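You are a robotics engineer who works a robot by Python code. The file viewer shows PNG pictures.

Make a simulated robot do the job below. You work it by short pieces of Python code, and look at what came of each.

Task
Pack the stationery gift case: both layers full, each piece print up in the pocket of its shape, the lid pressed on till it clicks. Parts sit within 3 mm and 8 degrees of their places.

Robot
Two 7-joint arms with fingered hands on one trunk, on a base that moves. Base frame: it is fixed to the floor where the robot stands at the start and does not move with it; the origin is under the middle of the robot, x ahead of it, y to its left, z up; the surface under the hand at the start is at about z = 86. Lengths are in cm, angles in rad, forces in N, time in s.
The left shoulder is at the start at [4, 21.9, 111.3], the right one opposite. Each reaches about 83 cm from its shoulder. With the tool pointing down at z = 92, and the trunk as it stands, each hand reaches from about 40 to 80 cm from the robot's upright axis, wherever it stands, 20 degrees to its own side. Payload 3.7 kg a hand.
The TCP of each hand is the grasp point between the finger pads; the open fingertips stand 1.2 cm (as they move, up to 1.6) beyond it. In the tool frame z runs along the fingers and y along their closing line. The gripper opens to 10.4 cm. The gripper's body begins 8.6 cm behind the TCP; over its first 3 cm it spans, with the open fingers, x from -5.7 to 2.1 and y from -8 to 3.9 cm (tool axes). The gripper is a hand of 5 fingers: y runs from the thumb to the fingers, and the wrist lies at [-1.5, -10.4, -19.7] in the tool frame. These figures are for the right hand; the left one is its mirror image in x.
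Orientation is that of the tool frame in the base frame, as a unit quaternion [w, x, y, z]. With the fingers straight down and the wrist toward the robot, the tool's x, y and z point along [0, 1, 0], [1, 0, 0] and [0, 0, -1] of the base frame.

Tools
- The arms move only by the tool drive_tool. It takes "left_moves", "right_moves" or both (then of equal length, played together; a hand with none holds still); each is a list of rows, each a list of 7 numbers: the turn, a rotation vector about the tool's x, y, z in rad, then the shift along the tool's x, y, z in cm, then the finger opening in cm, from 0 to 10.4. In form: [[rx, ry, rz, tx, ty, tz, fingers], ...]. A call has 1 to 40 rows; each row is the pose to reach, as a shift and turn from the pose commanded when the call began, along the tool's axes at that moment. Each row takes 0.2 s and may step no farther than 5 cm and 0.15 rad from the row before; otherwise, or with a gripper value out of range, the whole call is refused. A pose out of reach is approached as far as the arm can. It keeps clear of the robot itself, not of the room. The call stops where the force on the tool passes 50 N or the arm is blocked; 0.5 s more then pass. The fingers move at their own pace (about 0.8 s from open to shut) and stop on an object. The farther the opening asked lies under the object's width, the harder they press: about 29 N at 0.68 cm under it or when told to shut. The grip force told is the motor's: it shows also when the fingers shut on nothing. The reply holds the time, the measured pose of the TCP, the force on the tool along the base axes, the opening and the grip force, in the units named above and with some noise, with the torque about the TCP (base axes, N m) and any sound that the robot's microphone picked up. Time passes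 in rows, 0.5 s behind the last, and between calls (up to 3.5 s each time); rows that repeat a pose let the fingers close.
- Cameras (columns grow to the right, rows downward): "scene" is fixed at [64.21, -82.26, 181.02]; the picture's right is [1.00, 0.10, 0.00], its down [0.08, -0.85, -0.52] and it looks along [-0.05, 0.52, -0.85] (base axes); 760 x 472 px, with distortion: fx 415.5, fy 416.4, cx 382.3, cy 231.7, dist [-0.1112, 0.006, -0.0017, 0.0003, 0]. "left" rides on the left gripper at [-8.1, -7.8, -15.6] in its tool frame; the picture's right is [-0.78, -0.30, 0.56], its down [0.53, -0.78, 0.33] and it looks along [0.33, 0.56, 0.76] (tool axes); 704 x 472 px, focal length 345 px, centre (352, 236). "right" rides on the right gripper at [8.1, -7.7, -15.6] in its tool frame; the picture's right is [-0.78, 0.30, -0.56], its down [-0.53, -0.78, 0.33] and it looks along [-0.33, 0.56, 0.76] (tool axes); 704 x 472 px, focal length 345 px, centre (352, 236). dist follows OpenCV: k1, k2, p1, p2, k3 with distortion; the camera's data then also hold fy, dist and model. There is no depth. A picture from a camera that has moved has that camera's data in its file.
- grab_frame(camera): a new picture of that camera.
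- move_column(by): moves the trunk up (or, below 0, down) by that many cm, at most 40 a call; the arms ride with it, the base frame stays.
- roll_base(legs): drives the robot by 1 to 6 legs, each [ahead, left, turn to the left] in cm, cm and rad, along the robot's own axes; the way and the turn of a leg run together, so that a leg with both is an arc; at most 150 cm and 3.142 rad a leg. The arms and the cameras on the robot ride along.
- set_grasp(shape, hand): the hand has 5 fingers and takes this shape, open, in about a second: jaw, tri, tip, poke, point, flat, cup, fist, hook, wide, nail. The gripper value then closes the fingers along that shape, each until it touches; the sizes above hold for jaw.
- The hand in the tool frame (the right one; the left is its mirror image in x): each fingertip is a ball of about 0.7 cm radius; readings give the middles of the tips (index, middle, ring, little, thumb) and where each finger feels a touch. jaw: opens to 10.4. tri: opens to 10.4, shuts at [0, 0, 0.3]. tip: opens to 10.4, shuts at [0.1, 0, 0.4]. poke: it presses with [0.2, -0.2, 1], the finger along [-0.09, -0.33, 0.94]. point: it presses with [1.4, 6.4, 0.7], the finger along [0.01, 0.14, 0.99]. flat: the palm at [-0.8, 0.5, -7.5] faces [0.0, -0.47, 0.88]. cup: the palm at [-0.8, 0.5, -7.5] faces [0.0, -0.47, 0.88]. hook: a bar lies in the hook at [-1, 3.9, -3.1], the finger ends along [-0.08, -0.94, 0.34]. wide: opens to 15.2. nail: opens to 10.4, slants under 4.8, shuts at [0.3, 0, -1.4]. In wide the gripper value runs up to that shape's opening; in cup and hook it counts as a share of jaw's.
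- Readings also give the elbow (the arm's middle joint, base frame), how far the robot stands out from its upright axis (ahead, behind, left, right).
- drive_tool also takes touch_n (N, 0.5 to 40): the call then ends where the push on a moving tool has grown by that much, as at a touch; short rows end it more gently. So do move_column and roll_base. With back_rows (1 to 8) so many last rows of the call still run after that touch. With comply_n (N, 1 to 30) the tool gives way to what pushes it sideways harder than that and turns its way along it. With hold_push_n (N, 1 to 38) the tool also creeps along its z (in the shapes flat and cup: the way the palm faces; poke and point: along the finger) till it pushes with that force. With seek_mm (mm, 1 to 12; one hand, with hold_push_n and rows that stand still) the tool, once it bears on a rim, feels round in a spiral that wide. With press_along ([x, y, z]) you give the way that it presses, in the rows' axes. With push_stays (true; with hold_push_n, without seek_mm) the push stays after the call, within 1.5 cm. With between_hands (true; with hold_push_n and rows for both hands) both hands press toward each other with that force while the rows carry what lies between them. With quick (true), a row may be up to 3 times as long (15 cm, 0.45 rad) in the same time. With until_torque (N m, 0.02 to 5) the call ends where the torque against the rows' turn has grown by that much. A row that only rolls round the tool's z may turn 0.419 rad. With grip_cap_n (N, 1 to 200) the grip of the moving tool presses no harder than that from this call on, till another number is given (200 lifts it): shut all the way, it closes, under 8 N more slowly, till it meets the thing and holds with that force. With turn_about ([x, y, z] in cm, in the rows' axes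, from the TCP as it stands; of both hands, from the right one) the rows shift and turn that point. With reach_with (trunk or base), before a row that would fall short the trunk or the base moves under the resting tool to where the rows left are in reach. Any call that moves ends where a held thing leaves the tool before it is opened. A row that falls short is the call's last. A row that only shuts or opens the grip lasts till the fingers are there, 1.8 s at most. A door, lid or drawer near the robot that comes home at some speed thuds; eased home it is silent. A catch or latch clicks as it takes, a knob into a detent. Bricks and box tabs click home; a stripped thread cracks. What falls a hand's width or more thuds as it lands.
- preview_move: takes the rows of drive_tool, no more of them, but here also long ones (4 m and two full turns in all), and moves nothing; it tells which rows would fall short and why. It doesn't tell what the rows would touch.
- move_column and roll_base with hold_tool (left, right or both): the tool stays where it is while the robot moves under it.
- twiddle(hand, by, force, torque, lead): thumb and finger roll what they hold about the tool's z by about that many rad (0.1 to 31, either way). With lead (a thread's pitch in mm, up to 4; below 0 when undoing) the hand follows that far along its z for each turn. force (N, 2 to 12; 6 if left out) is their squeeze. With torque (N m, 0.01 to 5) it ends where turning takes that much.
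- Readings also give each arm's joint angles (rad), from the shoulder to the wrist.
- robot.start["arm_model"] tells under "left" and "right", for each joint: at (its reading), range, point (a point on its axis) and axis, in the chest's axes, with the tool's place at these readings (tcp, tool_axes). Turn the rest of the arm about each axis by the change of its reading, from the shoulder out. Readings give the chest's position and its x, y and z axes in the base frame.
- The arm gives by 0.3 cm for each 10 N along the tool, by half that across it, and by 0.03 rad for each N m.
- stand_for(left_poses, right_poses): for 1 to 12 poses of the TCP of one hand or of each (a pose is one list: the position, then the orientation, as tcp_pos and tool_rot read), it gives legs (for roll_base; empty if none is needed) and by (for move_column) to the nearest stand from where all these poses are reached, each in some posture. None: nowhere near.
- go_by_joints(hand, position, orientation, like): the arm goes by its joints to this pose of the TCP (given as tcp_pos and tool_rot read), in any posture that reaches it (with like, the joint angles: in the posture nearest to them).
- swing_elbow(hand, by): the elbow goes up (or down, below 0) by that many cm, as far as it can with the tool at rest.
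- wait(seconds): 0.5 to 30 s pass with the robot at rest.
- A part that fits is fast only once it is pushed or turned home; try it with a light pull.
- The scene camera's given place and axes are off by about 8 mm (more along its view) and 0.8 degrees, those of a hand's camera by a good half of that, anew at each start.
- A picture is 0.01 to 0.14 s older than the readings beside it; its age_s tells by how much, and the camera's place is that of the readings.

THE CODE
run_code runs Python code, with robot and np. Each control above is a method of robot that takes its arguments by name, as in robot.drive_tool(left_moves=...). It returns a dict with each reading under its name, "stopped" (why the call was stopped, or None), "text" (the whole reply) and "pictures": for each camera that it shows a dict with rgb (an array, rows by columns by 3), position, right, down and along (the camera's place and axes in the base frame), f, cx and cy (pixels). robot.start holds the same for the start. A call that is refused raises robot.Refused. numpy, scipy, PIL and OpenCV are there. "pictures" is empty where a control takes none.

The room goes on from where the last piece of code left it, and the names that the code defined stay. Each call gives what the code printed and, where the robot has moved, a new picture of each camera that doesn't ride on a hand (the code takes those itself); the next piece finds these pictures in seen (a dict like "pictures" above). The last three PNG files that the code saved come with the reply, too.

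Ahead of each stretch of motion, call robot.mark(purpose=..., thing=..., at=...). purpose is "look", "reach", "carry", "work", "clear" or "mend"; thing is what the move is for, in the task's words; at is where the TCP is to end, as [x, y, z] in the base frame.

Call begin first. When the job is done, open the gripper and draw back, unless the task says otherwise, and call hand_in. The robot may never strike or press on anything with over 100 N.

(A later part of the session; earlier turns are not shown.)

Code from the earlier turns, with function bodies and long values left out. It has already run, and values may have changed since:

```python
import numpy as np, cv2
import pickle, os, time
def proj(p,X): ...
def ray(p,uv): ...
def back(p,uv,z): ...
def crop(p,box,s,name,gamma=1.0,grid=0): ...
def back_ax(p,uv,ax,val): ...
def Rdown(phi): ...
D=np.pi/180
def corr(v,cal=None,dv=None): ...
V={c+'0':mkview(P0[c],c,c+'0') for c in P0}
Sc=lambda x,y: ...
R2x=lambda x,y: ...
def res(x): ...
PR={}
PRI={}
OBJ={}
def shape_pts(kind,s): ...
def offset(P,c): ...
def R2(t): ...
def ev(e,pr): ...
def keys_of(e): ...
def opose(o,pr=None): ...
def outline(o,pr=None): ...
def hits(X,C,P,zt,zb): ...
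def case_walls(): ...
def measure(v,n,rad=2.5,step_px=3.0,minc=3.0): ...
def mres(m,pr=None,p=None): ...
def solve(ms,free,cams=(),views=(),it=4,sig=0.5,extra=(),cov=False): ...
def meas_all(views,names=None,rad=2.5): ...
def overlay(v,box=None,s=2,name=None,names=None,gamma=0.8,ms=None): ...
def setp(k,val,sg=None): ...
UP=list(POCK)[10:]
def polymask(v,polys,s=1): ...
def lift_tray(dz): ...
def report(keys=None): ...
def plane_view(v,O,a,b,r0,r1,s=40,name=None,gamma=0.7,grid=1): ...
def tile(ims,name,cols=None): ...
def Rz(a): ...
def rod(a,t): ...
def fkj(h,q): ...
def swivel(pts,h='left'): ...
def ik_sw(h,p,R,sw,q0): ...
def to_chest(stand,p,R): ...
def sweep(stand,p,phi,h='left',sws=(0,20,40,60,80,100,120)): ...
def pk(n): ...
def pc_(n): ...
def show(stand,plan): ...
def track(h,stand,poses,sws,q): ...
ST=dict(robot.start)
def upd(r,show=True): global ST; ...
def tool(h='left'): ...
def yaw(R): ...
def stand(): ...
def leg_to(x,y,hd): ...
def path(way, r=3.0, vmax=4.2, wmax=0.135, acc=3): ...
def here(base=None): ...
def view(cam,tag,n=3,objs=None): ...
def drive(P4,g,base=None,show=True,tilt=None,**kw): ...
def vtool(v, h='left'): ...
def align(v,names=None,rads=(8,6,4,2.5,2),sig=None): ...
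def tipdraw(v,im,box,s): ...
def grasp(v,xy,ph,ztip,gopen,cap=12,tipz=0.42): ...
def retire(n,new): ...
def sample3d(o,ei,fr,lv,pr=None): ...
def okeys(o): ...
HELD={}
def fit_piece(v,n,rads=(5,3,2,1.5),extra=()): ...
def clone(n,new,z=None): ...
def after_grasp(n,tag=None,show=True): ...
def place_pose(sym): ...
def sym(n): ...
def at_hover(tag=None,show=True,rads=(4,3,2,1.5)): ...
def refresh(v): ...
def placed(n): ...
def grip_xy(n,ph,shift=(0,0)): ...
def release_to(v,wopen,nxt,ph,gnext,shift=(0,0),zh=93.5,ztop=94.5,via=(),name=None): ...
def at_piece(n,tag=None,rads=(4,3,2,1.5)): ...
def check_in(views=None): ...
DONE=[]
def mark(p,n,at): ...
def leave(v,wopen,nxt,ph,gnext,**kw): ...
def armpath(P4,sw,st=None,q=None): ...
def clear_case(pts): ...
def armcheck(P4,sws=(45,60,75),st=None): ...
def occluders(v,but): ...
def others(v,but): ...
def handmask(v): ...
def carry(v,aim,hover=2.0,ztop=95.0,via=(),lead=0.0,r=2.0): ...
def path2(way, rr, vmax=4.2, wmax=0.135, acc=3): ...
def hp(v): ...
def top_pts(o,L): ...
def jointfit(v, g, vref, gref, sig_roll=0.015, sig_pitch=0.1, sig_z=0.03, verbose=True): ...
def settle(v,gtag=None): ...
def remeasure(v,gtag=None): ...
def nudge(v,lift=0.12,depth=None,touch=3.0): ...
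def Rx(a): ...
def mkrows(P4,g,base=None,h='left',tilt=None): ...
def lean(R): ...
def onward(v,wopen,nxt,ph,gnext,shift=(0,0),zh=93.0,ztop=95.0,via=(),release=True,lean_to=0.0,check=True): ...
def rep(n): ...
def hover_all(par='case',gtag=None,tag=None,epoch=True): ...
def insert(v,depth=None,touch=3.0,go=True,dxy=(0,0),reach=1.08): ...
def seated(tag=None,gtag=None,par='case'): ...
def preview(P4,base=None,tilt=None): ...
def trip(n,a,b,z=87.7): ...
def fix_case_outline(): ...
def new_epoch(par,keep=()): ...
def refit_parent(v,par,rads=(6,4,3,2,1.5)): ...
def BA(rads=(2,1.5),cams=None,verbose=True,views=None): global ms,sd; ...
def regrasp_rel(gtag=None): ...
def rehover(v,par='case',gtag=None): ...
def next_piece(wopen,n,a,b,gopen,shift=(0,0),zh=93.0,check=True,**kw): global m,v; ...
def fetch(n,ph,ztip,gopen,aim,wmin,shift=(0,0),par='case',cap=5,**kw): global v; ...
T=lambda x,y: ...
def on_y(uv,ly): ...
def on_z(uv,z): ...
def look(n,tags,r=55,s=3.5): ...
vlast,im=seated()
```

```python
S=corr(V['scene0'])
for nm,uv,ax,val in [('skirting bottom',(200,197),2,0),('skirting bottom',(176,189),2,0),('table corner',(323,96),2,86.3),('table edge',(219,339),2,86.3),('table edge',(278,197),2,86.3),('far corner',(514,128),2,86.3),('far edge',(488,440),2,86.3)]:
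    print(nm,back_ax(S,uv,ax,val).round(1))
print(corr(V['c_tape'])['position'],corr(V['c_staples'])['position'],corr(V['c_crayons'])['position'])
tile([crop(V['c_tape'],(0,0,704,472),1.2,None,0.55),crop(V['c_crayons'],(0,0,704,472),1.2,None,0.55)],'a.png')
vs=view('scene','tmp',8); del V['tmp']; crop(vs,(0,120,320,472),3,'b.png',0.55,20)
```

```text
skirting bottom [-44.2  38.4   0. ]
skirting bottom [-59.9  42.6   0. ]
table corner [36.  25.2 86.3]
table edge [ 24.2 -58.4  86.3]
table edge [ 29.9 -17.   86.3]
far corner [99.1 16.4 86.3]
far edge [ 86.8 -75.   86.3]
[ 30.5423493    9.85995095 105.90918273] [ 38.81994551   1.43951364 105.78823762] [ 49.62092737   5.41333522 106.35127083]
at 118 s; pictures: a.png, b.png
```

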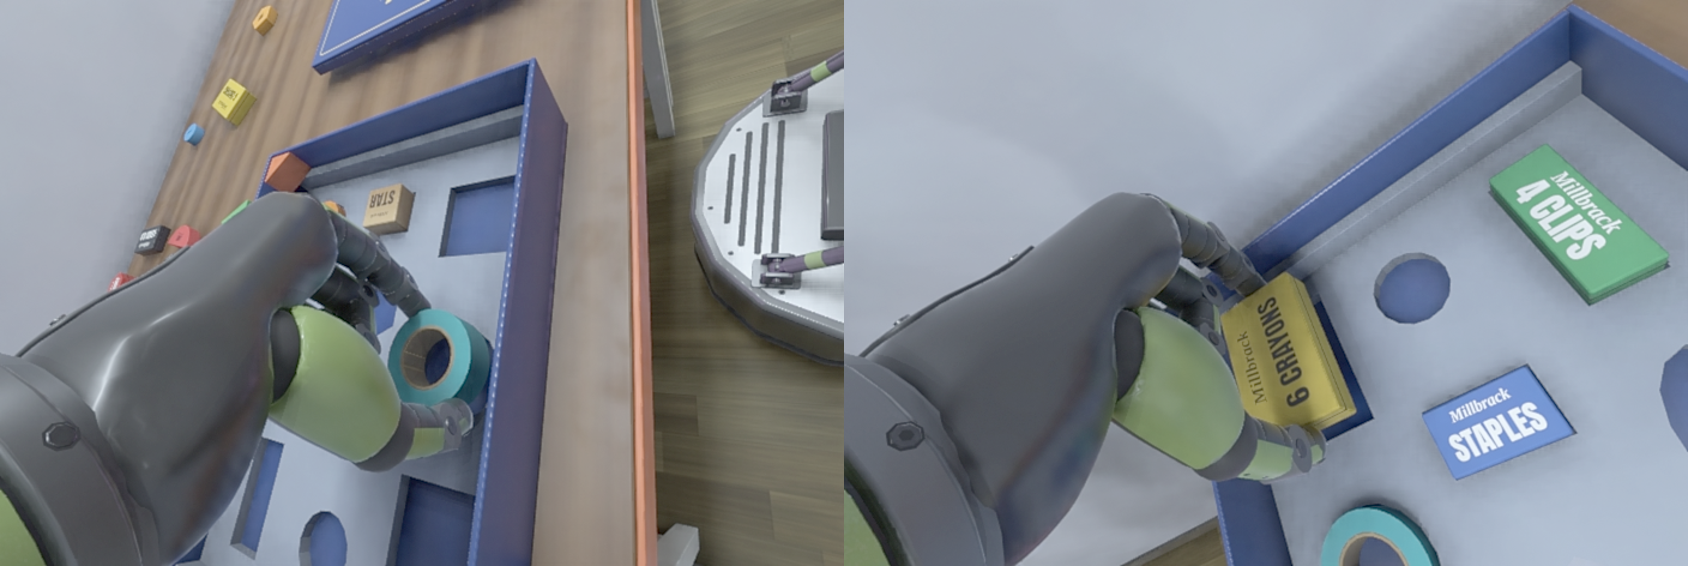

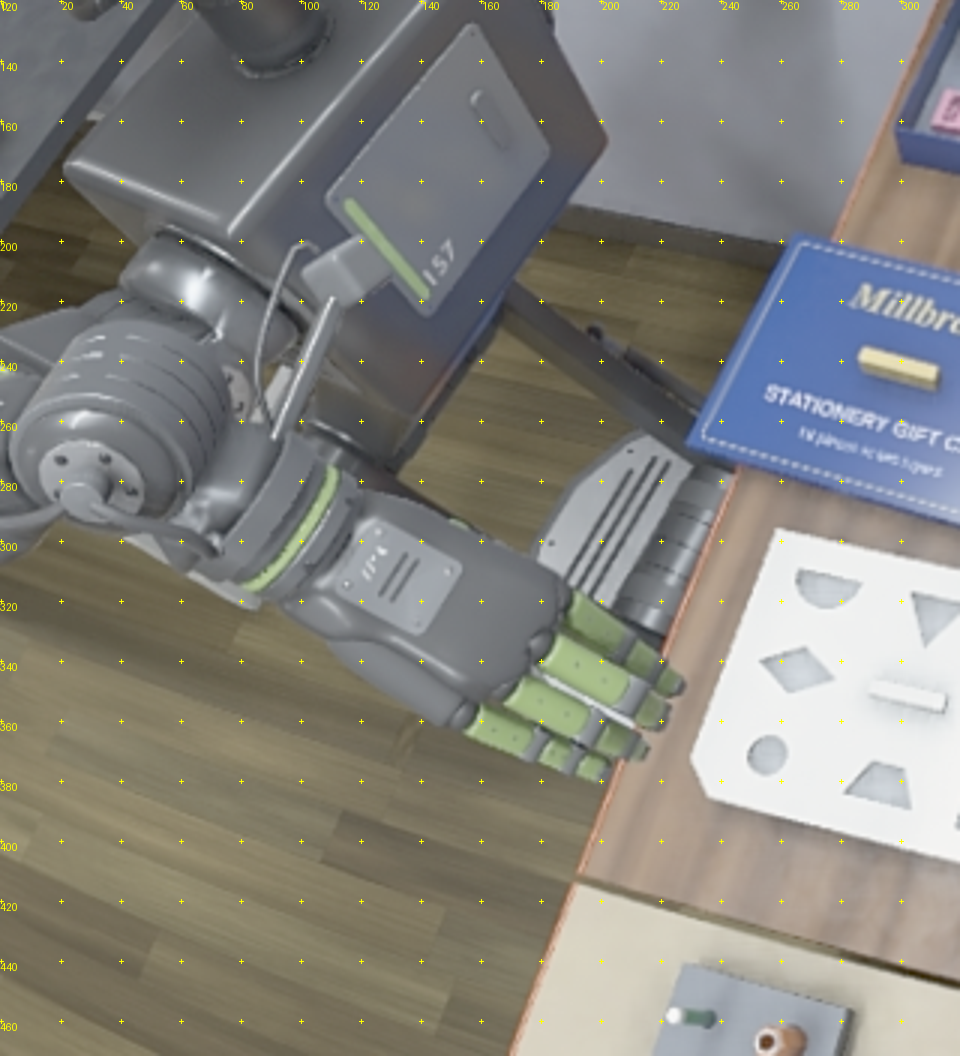

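```python
c=corr(V['c_tape'])
for nm,uv,z in [('right leg foot',(660,137),0),('right leg foot',(675,136),0),('left leg foot',(697,528),0),('left leg foot',(675,524),0),('base front top',(692,215),22),('base front top',(692,215),28)]: print(nm,back(c,np.array(uv)/1.2,z).round(1))
for uv in((186,195),(245,204)): print('skirting',back(S,np.array(uv,float),0).round(1))
c=corr(V['c_crayons']); print('skirting',back(c,np.array([1130-845,565])/1.2,0).round(1),back(c,np.array([1212-845,522])/1.2,0).round(1))
def stand_at(Sx,Sy,hd,cz=118.3): b=np.array([Sx,Sy])-R2(hd*D)@[3.9,22.05]; return (b[0],b[1],hd*D,cz)
def wd(st,p,ph,z=87.7):
    Sh=np.r_[np.array(st[:2])+R2(st[2])@[3.9,22.05],st[3]]; W=np.r_[p,z]+Rdown(ph*D)@[1.5,-10.4,-19.7]; return np.linalg.norm(W-Sh).round(1)
st=stand(); print('limit seen',wd(st,[73.3,5.5],-41,87.85),'nearest used',wd(st,[45.6,-5.1],-7,88.5))
for st in(stand_at(27,-11,-30),stand_at(28,-11,-30,116)):
    print(np.round(st,2),[(n,wd(st,pc_(n),a),wd(st,pk(n),b,88.5)) for n,a,b in(('ink',-29.5,-100),('paint',-6,-70),('paint',-6,-130),('pins',-49,-10),('pins',-49,-30))])
```

```text
right leg foot [ 29.2 -71.7   0. ]
right leg foot [ 25.9 -70.5   0. ]
left leg foot [38.  20.2  0. ]
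left leg foot [41.6 20.   0. ]
base front top [ 27.4 -34.8  22. ]
base front top [ 27.6 -31.6  28. ]
skirting [-52.6  39.1   0. ]
skirting [-17.9  36.    0. ]
skirting [-75.1  42.6   0. ] [-38.4  38.1   0. ]
limit seen 61.2 nearest used 27.5
[ 12.6  -28.15  -0.52 118.3 ] [('ink', np.float64(60.5), np.float64(40.4)), ('paint', np.float64(54.3), np.float64(30.7)), ('paint', np.float64(54.3), np.float64(35.5)), ('pins', np.float64(54.5), np.float64(33.0)), ('pins', np.float64(54.5), np.float64(36.5))]
[ 13.6  -28.15  -0.52 116.  ] [('ink', np.float64(59.2), np.float64(39.2)), ('paint', np.float64(53.0), np.float64(29.4)), ('paint', np.float64(53.0), np.float64(34.2)), ('pins', np.float64(53.4), np.float64(32.0)), ('pins', np.float64(53.4), np.float64(35.5))]
at 118 s; pictures: none, as the robot has not moved
```

```python
A=[];b=[]
for t,uvs in(('left0',[(228/2,0),(560/2,258/2)]),('scene0',[(300+655/2.5,4),(300+570/2.5,240/2.5)]),('c_star',[(20/2,80/2),(300/2,252/2)]),('c_tear',[(10/2,188/2),(280/2,322/2)])):
    c=corr(V[t])
    for uv in uvs:
        d=ray(c,np.array(uv,float))[:2]; d/=np.linalg.norm(d); n=np.array([-d[1],d[0]]); A.append(n); b.append(n@c['position'][:2])
A=np.array(A); b=np.array(b); X=np.linalg.lstsq(A,b,rcond=None)[0]; print(X,A@X-b)
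for t,uv in(('left0',(313,152)),('c_star',(326/2,262/2))): print(back(corr(V[t]),np.array(uv,float),86.3))
```

```text
[100.65147404  18.86170186] [-0.05231394  0.17241815  0.06368169 -0.0357509   0.31157067 -0.28876745 -0.06871034 -0.09410237]
[98.28143563 17.28126562 86.3       ]
[97.30329621 17.13509227 86.3       ]
at 118 s; pictures: none, as the robot has not moved
```

```python
def pre_ride(st,xy,ph):
    # the hand's place now that a ride to the stand st takes to xy, ph
    s0=stand(); q=np.array(s0[:2])+R2(s0[2]-st[2])@(np.array(xy)-st[:2]); return q,ph+(s0[2]-st[2])/D
def roll_to(st,**kw):
    return upd(robot.roll_base(legs=[[float(x) for x in leg_to(*st[:3])]],**kw))
B=stand_at(27,-10.5,-30); print(B)
q,ph=pre_ride(B,pc_('paint')+[-2.5,0],-6.4); print(q,ph)
P4,g,base,tl=onward(vlast,7.25,q,ph,4.8,zh=94.0)
if preview(P4,base):
    mark('reach','paint',[*pc_('paint'),88]); drive(P4,g,base,tilt=tl); placed('crayons'); HELD.clear(); print(ST['left_joint angles'])
    roll_to(B); print(stand())
    v,m=at_piece('paint'); overlay(v,None,1.6,'a.png',ms=m)
```

```text
(np.float64(12.597500925240691), np.float64(-27.645860153446876), -0.5235987755982988, 118.3)
[69.49429464  6.33469467] 8.531209988059345
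preview: every row is in reach
t=122.6 stop=None tcp=[69.68  6.34 93.99] yaw=8.9 F=[-0.6, 0.9, 0.0] w=4.74 gf=0.1 elbow=[30.56, 11.58, 108.11] {"left joints allow a turn about the tool's z of": [1.222, -1.745]}
[0.777, 1.072, -0.494, 1.318, 0.866, -1.206, 0.435]
t=124.5 stop=None tcp=[87.91 -8.59 93.8 ] yaw=-6.2 F=[0.0, -0.9, -1.0] w=4.74 gf=0.0 elbow=[51.73, 6.68, 107.9] 
(12.76, -27.82, -0.525, 118.15)
over paint : tool [87.97 -8.58 93.78] dv [-0.07  0.06  0.06] piece [90.23 -8.63] 84.0 change [ 0.04 -0.04] 0.0 rms 0.22 n=61 swivel 62
at 124 s; pictures: scene, a.png
```

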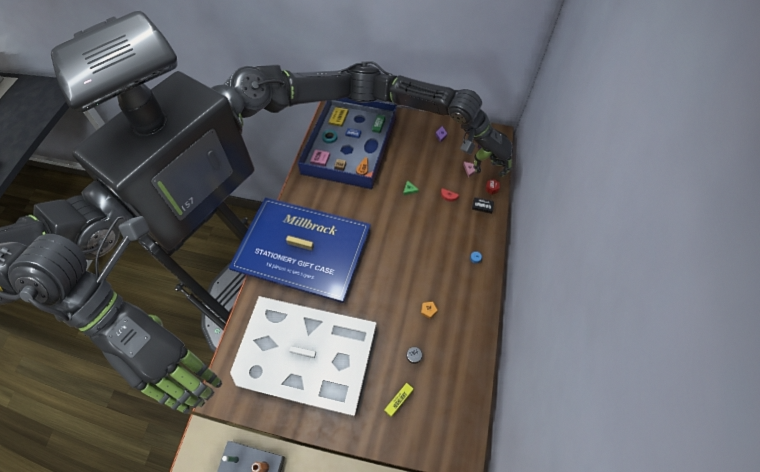

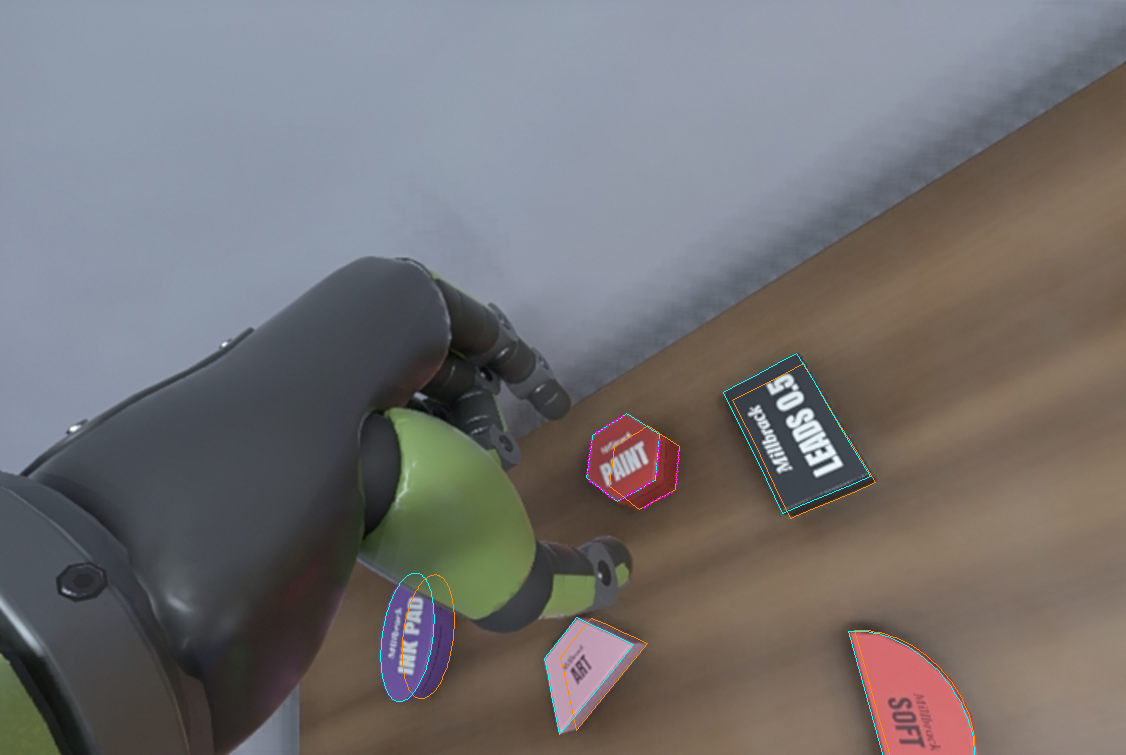

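```python
base=vtool(V['h_paint'])
if preview(np.vstack([here(base),trip('paint',-6,-70)]),base):
    fetch('paint',PR['paint.th']-np.pi/2,1.3,4.8,-70,3.0,lead=1.5)
```

```text
preview: every row is in reach
t=127.8 stop=None tcp=[90.12 -8.66 88.14] yaw=-6.0 F=[0.4, 0.2, -0.5] w=3.04 gf=5.0 elbow=[52.23, 4.27, 106.02] {'left_mean force': [0.0, -0.03, -0.2], 'left_touch': [[-0.01, 1.68, 0.46], None, None, None, [0.03, -1.75, 0.28]], "left joints allow a turn about the tool's z of": [0.873, -1.396]}
aim [90.23 -8.63 87.97 -0.1 ] tips [0.03, 2.21, 0.4] [-0.02, -2.37, 0.4]
grasp: tool [90.17 -8.66 87.99] moved [-0.08  0.07] turned -0.1 rel [ 0.09 -0.03  1.68] dth 89.9 rms 0.32 n=62
t=132.3 stop=None tcp=[47.19  1.17 90.62] yaw=-69.5 F=[0.5, 0.5, -0.2] w=3.02 gf=4.9 elbow=[22.07, 19.45, 126.65] {'left_touch': [[-0.1, 1.7, 0.39], None, None, None, [-0.02, -1.75, 0.28]], "left joints allow a turn about the tool's z of": [3.142, -0.698]}
[1.145, 2.37, -1.784, 2.267, 2.264, -0.661, -1.354]
case moved [-0.14 -0.    0.09] dv [-0.    -0.001 -0.001 -0.012  0.013 -0.004]
   joint: slip [-0.01 -0.05  0.01] yaw 0.1 tilt [ 0.9 -1.7] edge rms 0.32 sd deg [0.1 0.1 0.1]
   pocket edge n=30 mean 0.04 rms 0.30
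   tool [47.1   1.11 90.56] off pocket [ 0.03 -0.1 ] 0.2 deg depth -1.42
at 132 s; pictures: scene, a.png
```

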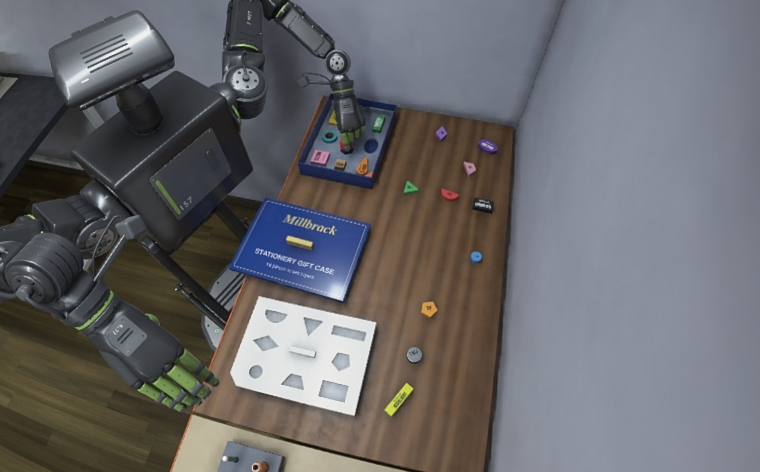

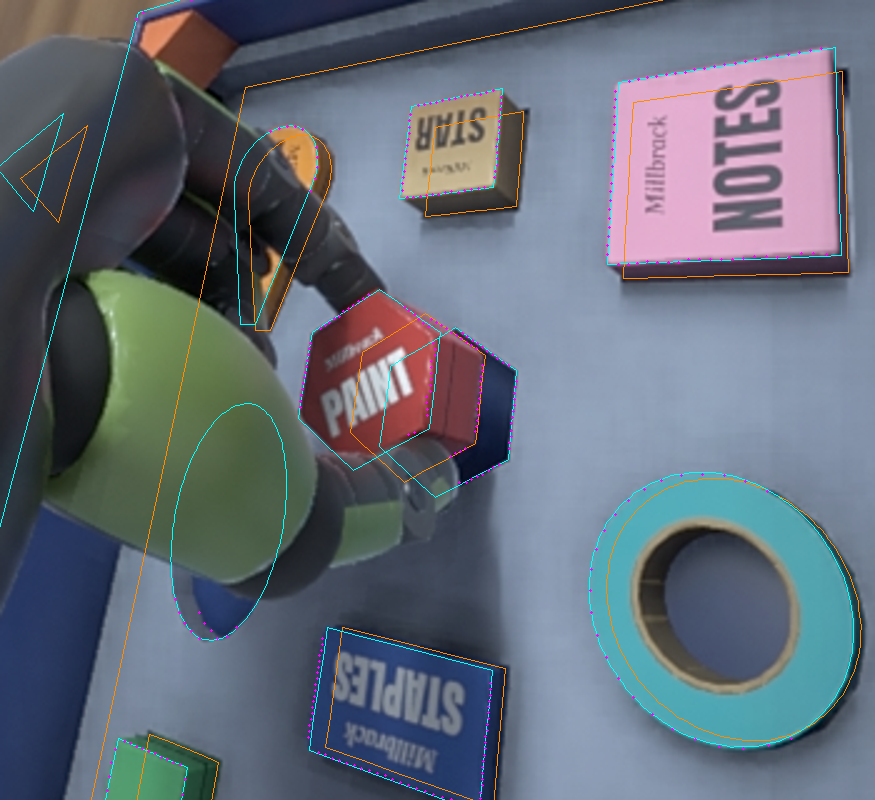

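```python
insert(V['c_paint']); vlast,im=seated(); im.save('a.png')
```

```text
insert: corr [-0.04  0.09] -0.2 deg depth 0.61 aim [47.06  1.2  88.53]
t=134.1 stop=None tcp=[47.08  1.17 88.67] yaw=-69.4 F=[-0.2, 0.1, 0.1] w=3.00 gf=4.8 elbow=[23.05, 19.48, 125.71] {'left_touch': [[-0.03, 1.68, 0.41], None, None, None, [0.03, -1.82, 0.3]], "left joints allow a turn about the tool's z of": [3.142, -0.698]}
   joint: slip [-0.05  0.01  0.01] yaw 0.3 tilt [ 0.8 -1.8] edge rms 0.56 sd deg [0.1 0.1 0.1]
seated: tool [47.12  1.16 88.59] dv [ 0.05 -0.03 -0.03] depth 0.55 off pocket [ 0.03 -0.06] 0.5 deg
at 134 s; pictures: scene, a.png
```

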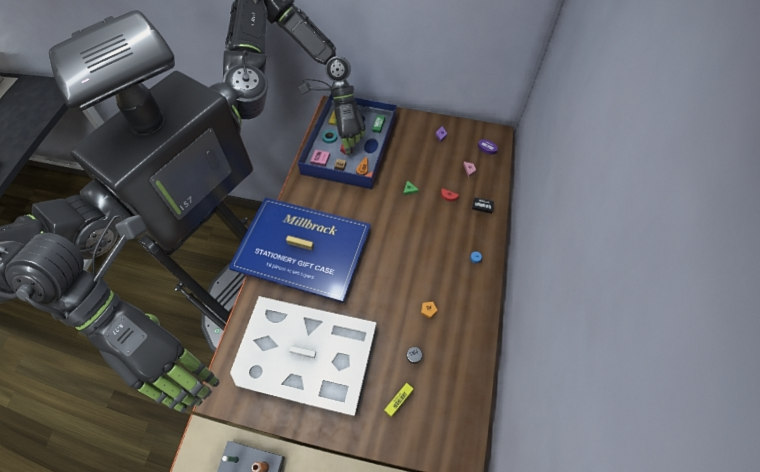

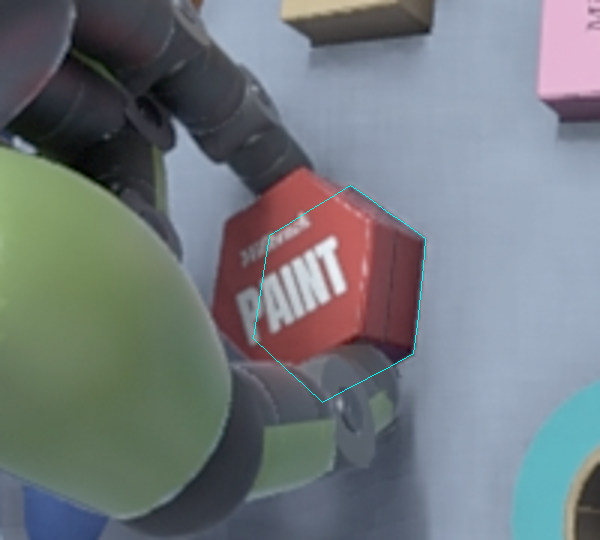

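```python
im=next_piece(3.7,'ink',-29.5,-100,7.3)
```

```text
preview: every row is in reach
t=138.6 stop=None tcp=[89.61  6.85 92.62] yaw=-29.6 F=[0.2, 0.1, 0.3] w=7.49 gf=0.1 elbow=[52.58, 7.88, 114.0] {"left joints allow a turn about the tool's z of": [0.175, -1.92]}
[1.155, 1.199, -1.025, 0.604, 1.777, -1.037, -0.749]
over ink : tool [89.7   6.7  92.67] dv [-0.04  0.01  0.  ] piece [89.7   6.78] -30.5 change [ 0.04 -0.02] -1.0 rms 0.17 n=54 swivel 79
at 139 s; pictures: scene, a.png
```

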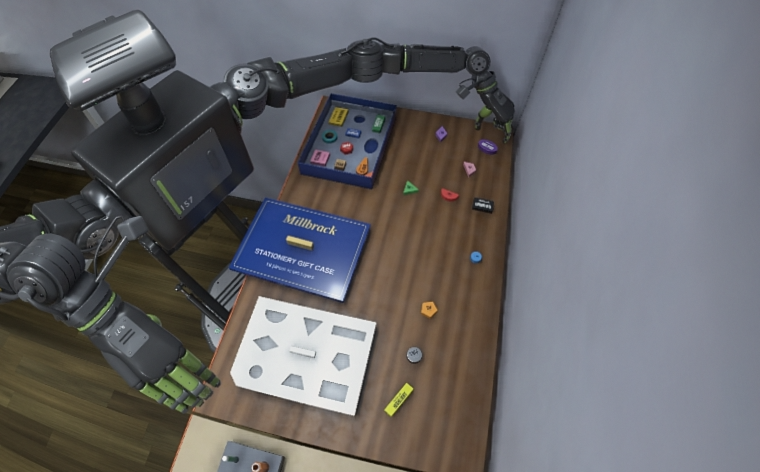

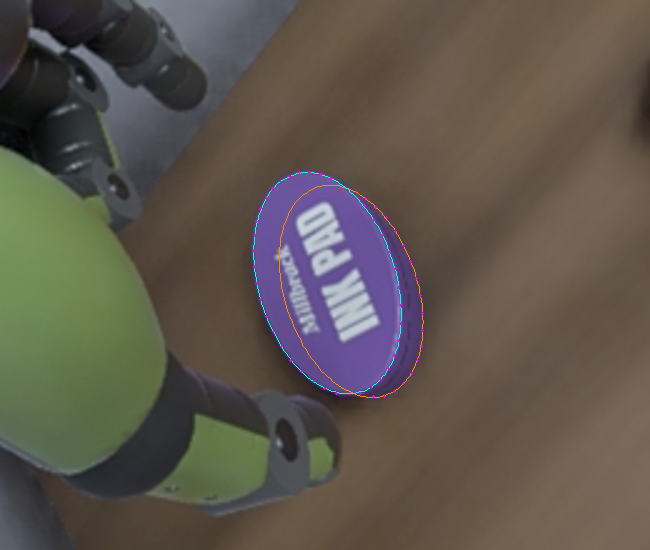

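```python
fetch('ink',-30.2*D,0.92,7.3,-100,5.3,lead=0.5)
```

```text
t=141.4 stop=None tcp=[89.58  6.85 87.62] yaw=-30.2 F=[-0.2, -0.6, 0.1] w=5.75 gf=5.5 elbow=[52.86, 6.35, 111.86] {'left_mean force': [0.01, -0.2, 0.26], 'left_touch': [[0.17, 2.83, 0.38], None, None, None, [0.17, -3.3, 0.37]], "left joints allow a turn about the tool's z of": [0.0, -1.92]}
aim [89.7   6.78 87.59 -0.53] tips [0.06, 3.25, 0.35] [0.03, -3.91, 0.3]
grasp: tool [89.66  6.8  87.68] moved [-0.12  0.27] turned 1.2 rel [ 0.18 -0.2   1.37] dth 0.8 rms 0.29 n=40
t=145.5 stop=None tcp=[53.99  3.2  90.08] yaw=-100.4 F=[0.6, 0.8, -1.1] w=5.57 gf=5.1 elbow=[33.34, 19.38, 125.42] {'left_touch': [[-0.01, 2.8, 0.45], None, None, None, [0.08, -3.31, 0.3]], "left joints allow a turn about the tool's z of": [2.269, -1.92]}
[0.908, 2.035, -1.494, 1.874, 2.478, -1.031, -1.841]
case moved [ 0.01 -0.06  0.11] dv [ 0.    -0.     0.     0.004 -0.004 -0.004]
   joint: slip [ 0.01 -0.01  0.  ] yaw 0.1 tilt [ 0.3 -1. ] edge rms 0.42 sd deg [0.1 0.1 0.1]
   pocket edge n=15 mean -0.00 rms 0.42
   tool [54.    3.18 90.13] off pocket [ 0.05 -0.11] -0.0 deg depth -1.31
at 146 s; pictures: scene, a.png
```

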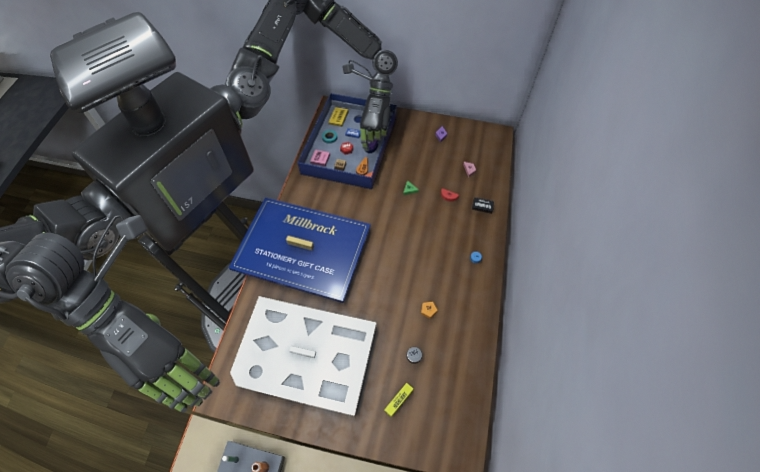

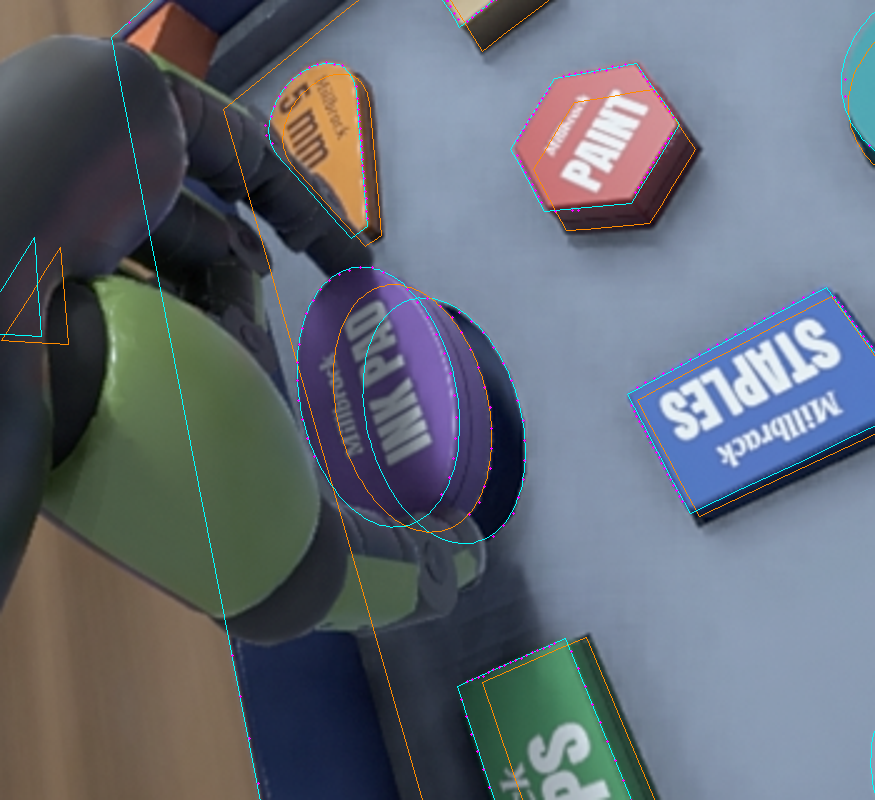

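```python
insert(V['c_ink']); vlast,im=seated(); im.save('a.png')
```

```text
insert: corr [-0.05  0.1 ] 0.0 deg depth 0.29 aim [53.95  3.29 88.53]
t=146.8 stop=None tcp=[53.96  3.4  88.4 ] yaw=-100.4 F=[-0.3, 0.3, 0.7] w=5.57 gf=5.1 elbow=[34.05, 19.47, 124.85] {'left_touch': [[0.13, 2.77, 0.39], None, None, None, [0.06, -3.34, 0.33]], "left joints allow a turn about the tool's z of": [2.269, -1.92]}
   joint: slip [0.03 0.01 0.01] yaw -0.3 tilt [ 0.6 -0.5] edge rms 0.40 sd deg [0.1 0.1 0.1]
seated: tool [53.94  3.36 88.53] dv [-0.07  0.   -0.02] depth 0.29 off pocket [0.01 0.06] -0.3 deg
at 147 s; pictures: scene, a.png
```

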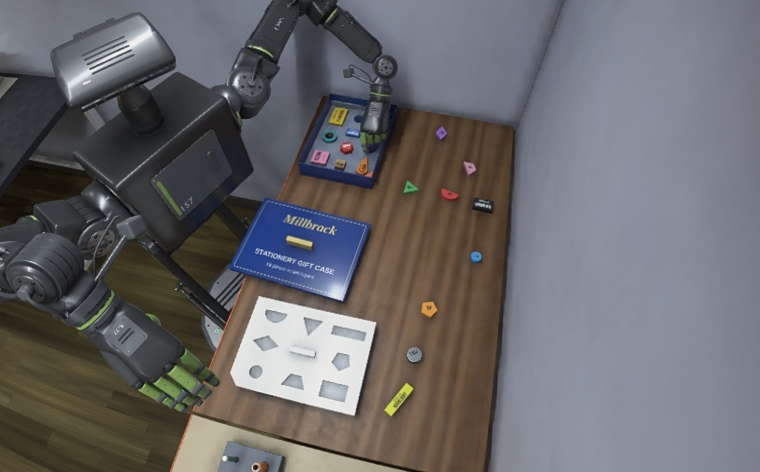

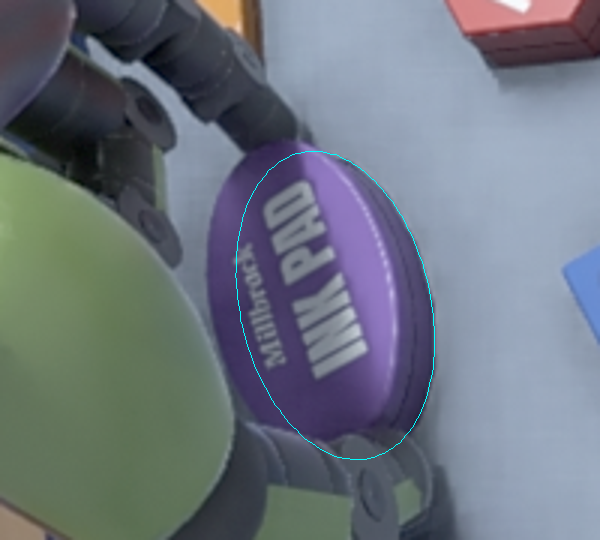

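```python
im=next_piece(6.4,'pins',-45,-8,4.8)
```

```text
preview: left hand would fall short: row 26, 27 (row 26: joint 4 at its end (1 is at the shoulder); short by 33.0 cm and 0.279 rad; another posture of the arm reaches the last pose; with reach_with the robot looks for a place from which the rows are in reach)
at 147 s; pictures: scene
```

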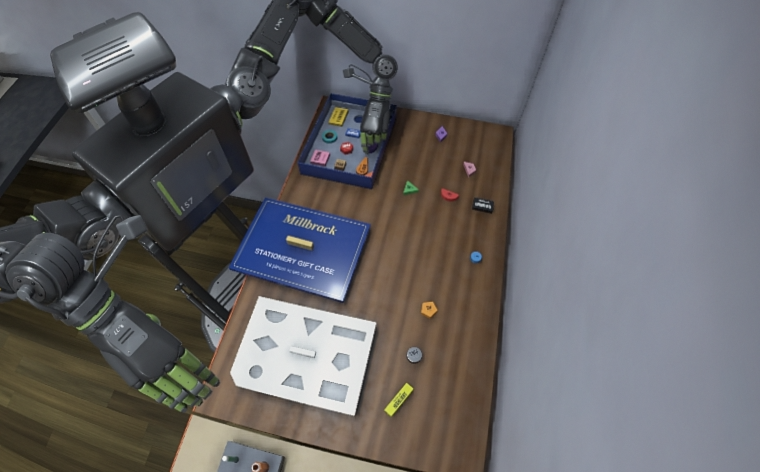

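```python
P4,g,base,tl=onward(vlast,6.4,'pins',-50,4.8)
c=pc_('pins'); q=pk('pins'); VIA=[[66,-10,95,-40*D],[58,11,95,-20*D]]
Pc=path2([[*c,87.7,-50*D],[*c,94,-50*D]]+VIA+[[*q,95,-10*D],[*q,88.6,-10*D]],[2,6,5,2])
print([wd(stand(),r[:2],r[3]/D,r[2]) for r in Pc[::2]])
ok=preview(np.vstack([P4[::2],Pc]),base)
armcheck(Pc[::2],(70,100,130))
```

```text
[np.float64(54.4), np.float64(53.9), np.float64(48.6), np.float64(42.9), np.float64(38.1), np.float64(34.7), np.float64(32.8), np.float64(32.0), np.float64(32.0), np.float64(32.8), np.float64(32.7), np.float64(31.4), np.float64(32.2)]
preview: every row is in reach
  sw 70 clear 15.6 wall 9.6 ikerr 0.04 margin 0.00 (j1) j2max 1.22
  sw 100 clear 17.6 wall 7.9 ikerr 2.55 margin 0.00 (j2) j2max 2.57
  sw 130 clear 17.3 wall 9.7 ikerr 5.00 margin 0.00 (j3) j2max 2.57
at 147 s; pictures: scene
```

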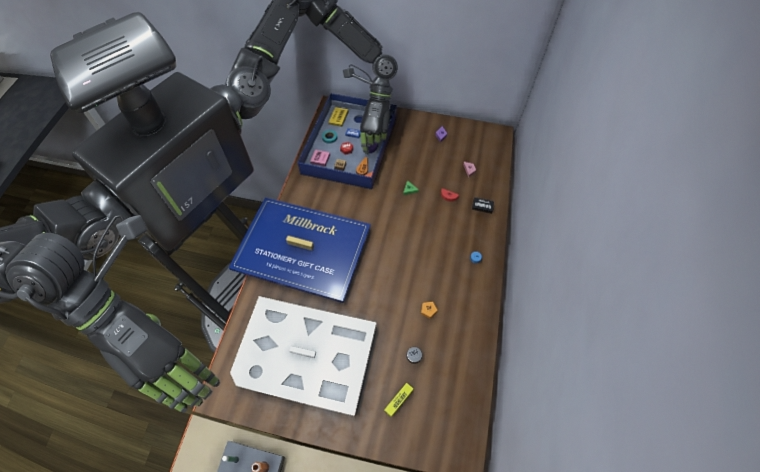

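```python
def trip(n,a,b,z=87.6,via=None):
    c=pc_(n); q=pk(n); zr=outline(OBJ['p_'+n])[1]
    return path2([[*c,z,a*D],[*c,94,a*D]]+(via or [])+[[*q,95,b*D],[*q,zr+1,b*D]],[2]+[5]*len(via or [])+[2])[::2]
def next_piece(wopen,n,a,b,gopen,shift=(0,0),zh=93.0,check=True,tvia=None,**kw):
    global v,m
    P4,g,base,tl=onward(vlast,wopen,n,a,gopen,shift=shift,zh=zh,**kw)
    ok=preview(np.vstack([P4[::2],P4[-1],[*P4[-1,:2],87.6,a*D],trip(n,a,b,via=tvia)]) if check else P4,base)
    if not ok: return
    mark('reach',n,[*P4[-1,:2],87.7]); drive(P4,g,base,tilt=tl)
    if 'n' in HELD: placed(HELD['n'])
    HELD.clear(); print(ST['left_joint angles'])
    v,m=at_piece(n); u=proj(corr(v),np.r_[pc_(n),87.5]); return overlay(v,(u[0]-130,u[1]-110,u[0]+130,u[1]+110),2.5,'a.png',ms=m)
im=next_piece(6.4,'half',-111,-97.7,3.9,zh=92.5)
```

```text
preview: every row is in reach
t=150.3 stop=None tcp=[ 77.8  -12.83  92.27] yaw=-111.0 F=[-0.8, 0.9, -0.1] w=3.79 gf=0.0 elbow=[54.57, 4.17, 112.31] {"left joints allow a turn about the tool's z of": [0.698, -4.538]}
[1.147, 1.052, -1.011, 0.927, 1.937, -1.607, -1.578]
over half : tool [ 77.82 -12.86  92.31] dv [-0.03 -0.02  0.07] piece [ 77.7  -12.71] -110.8 change [0.02 0.03] 0.2 rms 0.37 n=46 swivel 75
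at 150 s; pictures: scene, a.png
```

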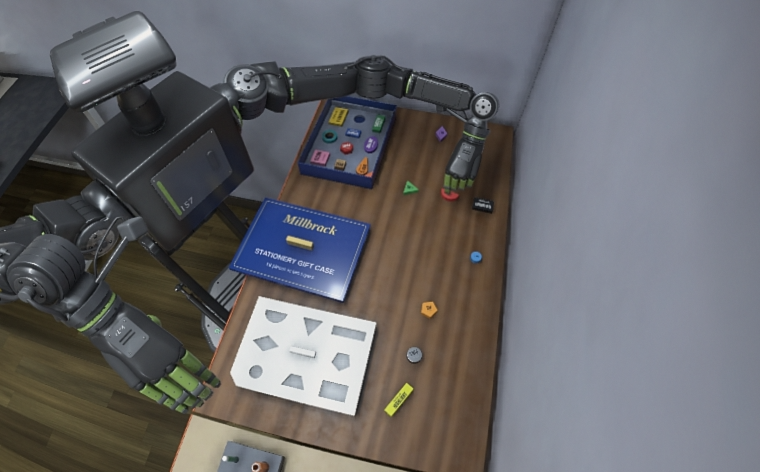

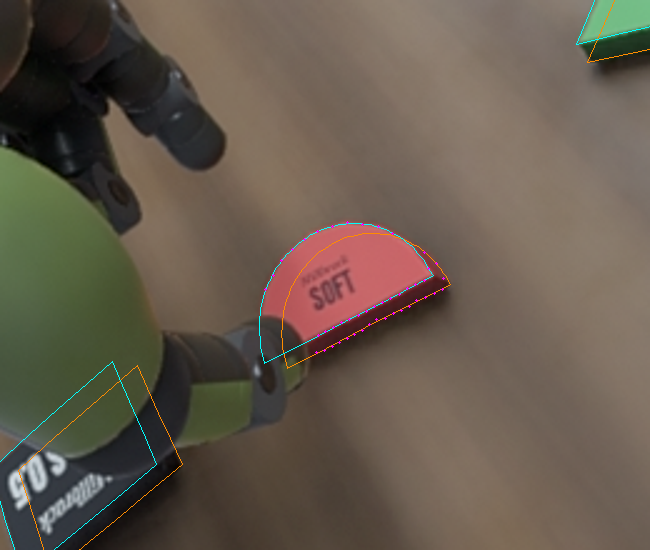

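```python
PR['leads.s1']=3.45; PRI['leads.s1']=(3.45,0.15); PR['leads.y']+=0.2; PR['leads.h']=1.25; PR['high.s1']=1.8
for t in('scene0','scene1','right0'): V[t].setdefault('skip',[]).extend(['leads'])
t=time.time(); BA((3,2,1.5)); print(time.time()-t)
for n in UP+['up','low','tray']: rep(n)
check_in()
tile(look('leads',['h_paint','left0','h_star2','h_half'],50,3.4)+look('half',['h_half','h_paint','h_notes','h_star2'],50,3.4),'a.png',4)
```

```text
zT 86.31 cal [ 0.0008 -0.011  -0.0113 -0.1543  0.1712 -0.2588] sd [0.0003 0.0003 0.0003 0.0295 0.0205 0.0383] med 0.134
25.474976778030396
half s0=2.56 s1=2.52 x=77.70 y=-12.72 th=-111.07 h=1.24
tri s0=2.58 x=66.69 y=-11.23 th=-11.72 h=1.24
high s0=7.60 s1=2.01 x=67.27 y=-67.96 th=54.11 h=1.25
diamond s0=2.99 s1=1.78 x=75.47 y=10.82 th=86.13 h=1.24
pent s0=2.10 x=73.08 y=-46.64 th=-7.04 h=1.25
disc s0=1.39 x=84.82 y=-31.50 h=1.24
trap s0=4.98 s1=2.40 s2=2.58 x=84.10 y=-2.24 th=17.34 h=1.24
leads s0=5.56 s1=3.51 x=87.34 y=-14.87 th=-9.06 h=1.20
up t=2.52 b=1.75 c=0.08
low t=1.15 b=0.38 c=0.08
tray x=45.09 y=-59.98 th=-7.59 s0=29.07 s1=21.07 s2=2.33
star in pocket: dx 0.01 dy -0.18 dth 1.6 dz -0.15 +-0.09 (1 views)
tear in pocket: dx 0.05 dy -0.09 dth 1.0 dz 0.05 +-0.14 (1 views)
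staples in pocket: dx -0.00 dy -0.05 dth 0.2 dz 0.14 +-0.04 (1 views)
tape in pocket: dx 0.03 dy -0.03 dth 0.0 dz -0.02 +-0.04 (1 views)
notes in pocket: dx 0.05 dy -0.06 dth 0.5 dz -0.00 +-0.06 (1 views)
clips in pocket: dx -0.03 dy -0.03 dth -0.4 dz 0.12 +-0.11 (1 views)
crayons in pocket: dx 0.01 dy -0.06 dth 0.5 dz 0.00 +-0.29 (1 views)
paint in pocket: dx 0.03 dy -0.38 dth -0.1 dz -0.42 +-0.06 (1 views)
at 150 s; pictures: a.png
```

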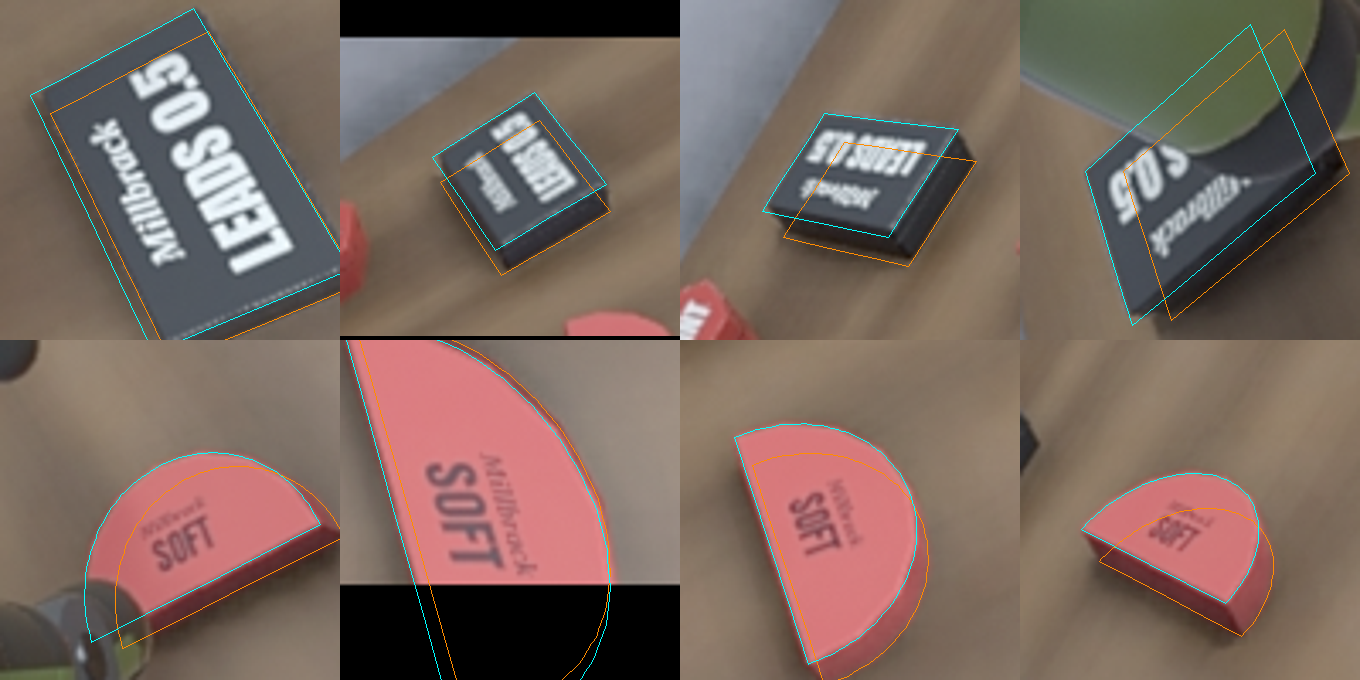

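```python
def pin_in():
    for n in DONE:
        k='in_'+n; PR[k+'.dz']=0.; PRI[k+'.dz']=(0,0.03); po=OBJ['p_'+n]
        for a in 'xy':
            q=ev(po[a],PR); PR[k+'.'+a]=q+np.clip(PR[k+'.'+a]-q,-0.08,0.08); PRI[k+'.'+a]=(q,0.06)
pin_in()
fit_piece(V['h_half'],'half',rads=(1.5,))
fetch('half',PR['half.th'],0.88,3.9,-97.7,2.0,par='tray',lead=2.0,ztop=94.0)
```

```text
t=153.3 stop=None tcp=[ 77.48 -12.47  87.75] yaw=-111.0 F=[-0.4, -0.2, 0.2] w=2.04 gf=4.9 elbow=[54.33, 4.05, 110.56] {'left_mean force': [-0.1, -0.16, -0.02], 'left_touch': [[0.09, 1.18, 0.39], None, None, None, [0.06, -1.36, 0.3]], "left joints allow a turn about the tool's z of": [0.698, -4.538]}
aim [ 77.72 -12.72  87.55  -1.93] tips [-0.07, 1.57, 0.34] [-0.01, -1.94, 0.35]
grasp: tool [ 77.49 -12.53  87.62] moved [-0.1   0.23] turned 1.6 rel [ 0.1  -0.08  1.32] dth 1.6 rms 0.59 n=31
t=158.3 stop=None tcp=[ 37.02 -52.45  91.59] yaw=-99.4 F=[0.6, 0.0, -0.3] w=2.07 gf=4.6 elbow=[55.18, -17.89, 105.01] {'left_touch': [[0.11, 1.16, 0.42], None, None, None, [0.04, -1.36, 0.24]], "left joints allow a turn about the tool's z of": [3.491, -2.269]}
[1.112, 0.312, -1.36, 2.068, 0.929, -1.239, 0.466]
tray moved [-0.07 -0.18  0.13] dv [-0.     0.     0.     0.01   0.006  0.014]
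   joint: slip [ 0.   -0.02  0.  ] yaw 0.4 tilt [ 0.4 -0.5] edge rms 0.37 sd deg [0.2 0.1 0.2]
   pocket edge n=13 mean -0.70 rms 0.75
   tool [ 36.93 -52.67  91.6 ] off pocket [0.07 0.05] 0.2 deg depth -1.45
at 158 s; pictures: scene, a.png
```

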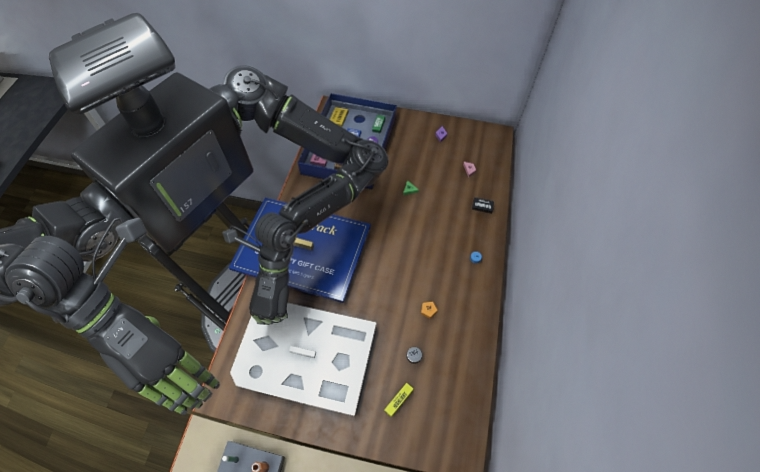

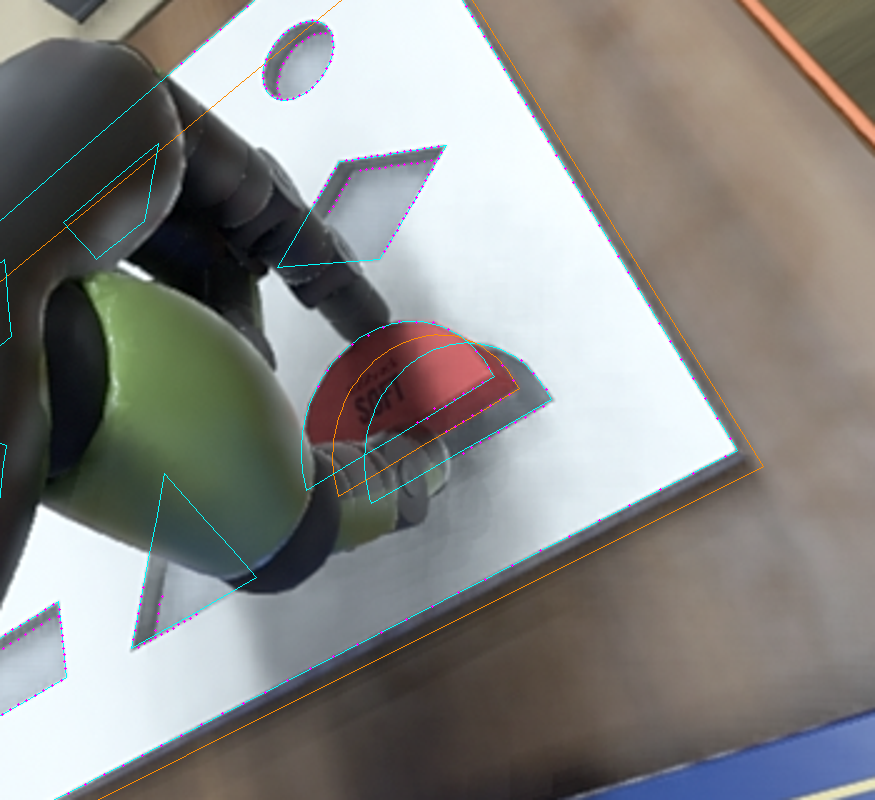

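```python
BA((2,1.5)); v=V['c_half']; fit_piece(V['g_half'],'g_half_o',rads=(1.5,1.0)); rehover(v,'tray'); rep('up'); rep('half'); print({k:round(float(PR[k]),2) for k in PR if k.startswith('p_') and k.split('.')[0][2:] in UP})
u=proj(corr(v),vtool(v)[0]); box=(u[0]-45,u[1]-35,u[0]+75,u[1]+60)
tile([overlay(V['g_half'],box,6,None,['g_half_o'],0.6,meas_all([V['g_half']],['g_half_o'],1.5)),overlay(v,box,6,None,['c_half_o','p_half'],0.6,meas_all([v],['c_half_o','p_half'],1.5))],'a.png')
```

```text
zT 86.31 cal [ 0.0012 -0.011  -0.0114 -0.153   0.1873 -0.259 ] sd [0.0003 0.0003 0.0003 0.0291 0.0198 0.0382] med 0.136
   joint: slip [-0.   -0.02  0.  ] yaw 0.2 tilt [ 0.5 -0.6] edge rms 0.38 sd deg [0.1 0.1 0.2]
   off pocket [0.07 0.01] 0.2 deg
up t=2.53 b=1.76 c=0.09
half s0=2.56 s1=2.53 x=77.69 y=-12.72 th=-111.07 h=1.24
{'p_half.x': -8.96, 'p_half.y': 6.44, 'p_tri.x': -0.0, 'p_tri.y': 6.62, 'p_high.x': 8.94, 'p_high.y': 6.62, 'p_diamond.x': -8.96, 'p_diamond.y': 0.01, 'p_pent.x': 8.94, 'p_pent.y': 0.03, 'p_disc.x': -8.94, 'p_disc.y': -6.58, 'p_trap.x': -0.02, 'p_trap.y': -6.49, 'p_leads.x': 8.93, 'p_leads.y': -6.6}
at 158 s; pictures: a.png
```

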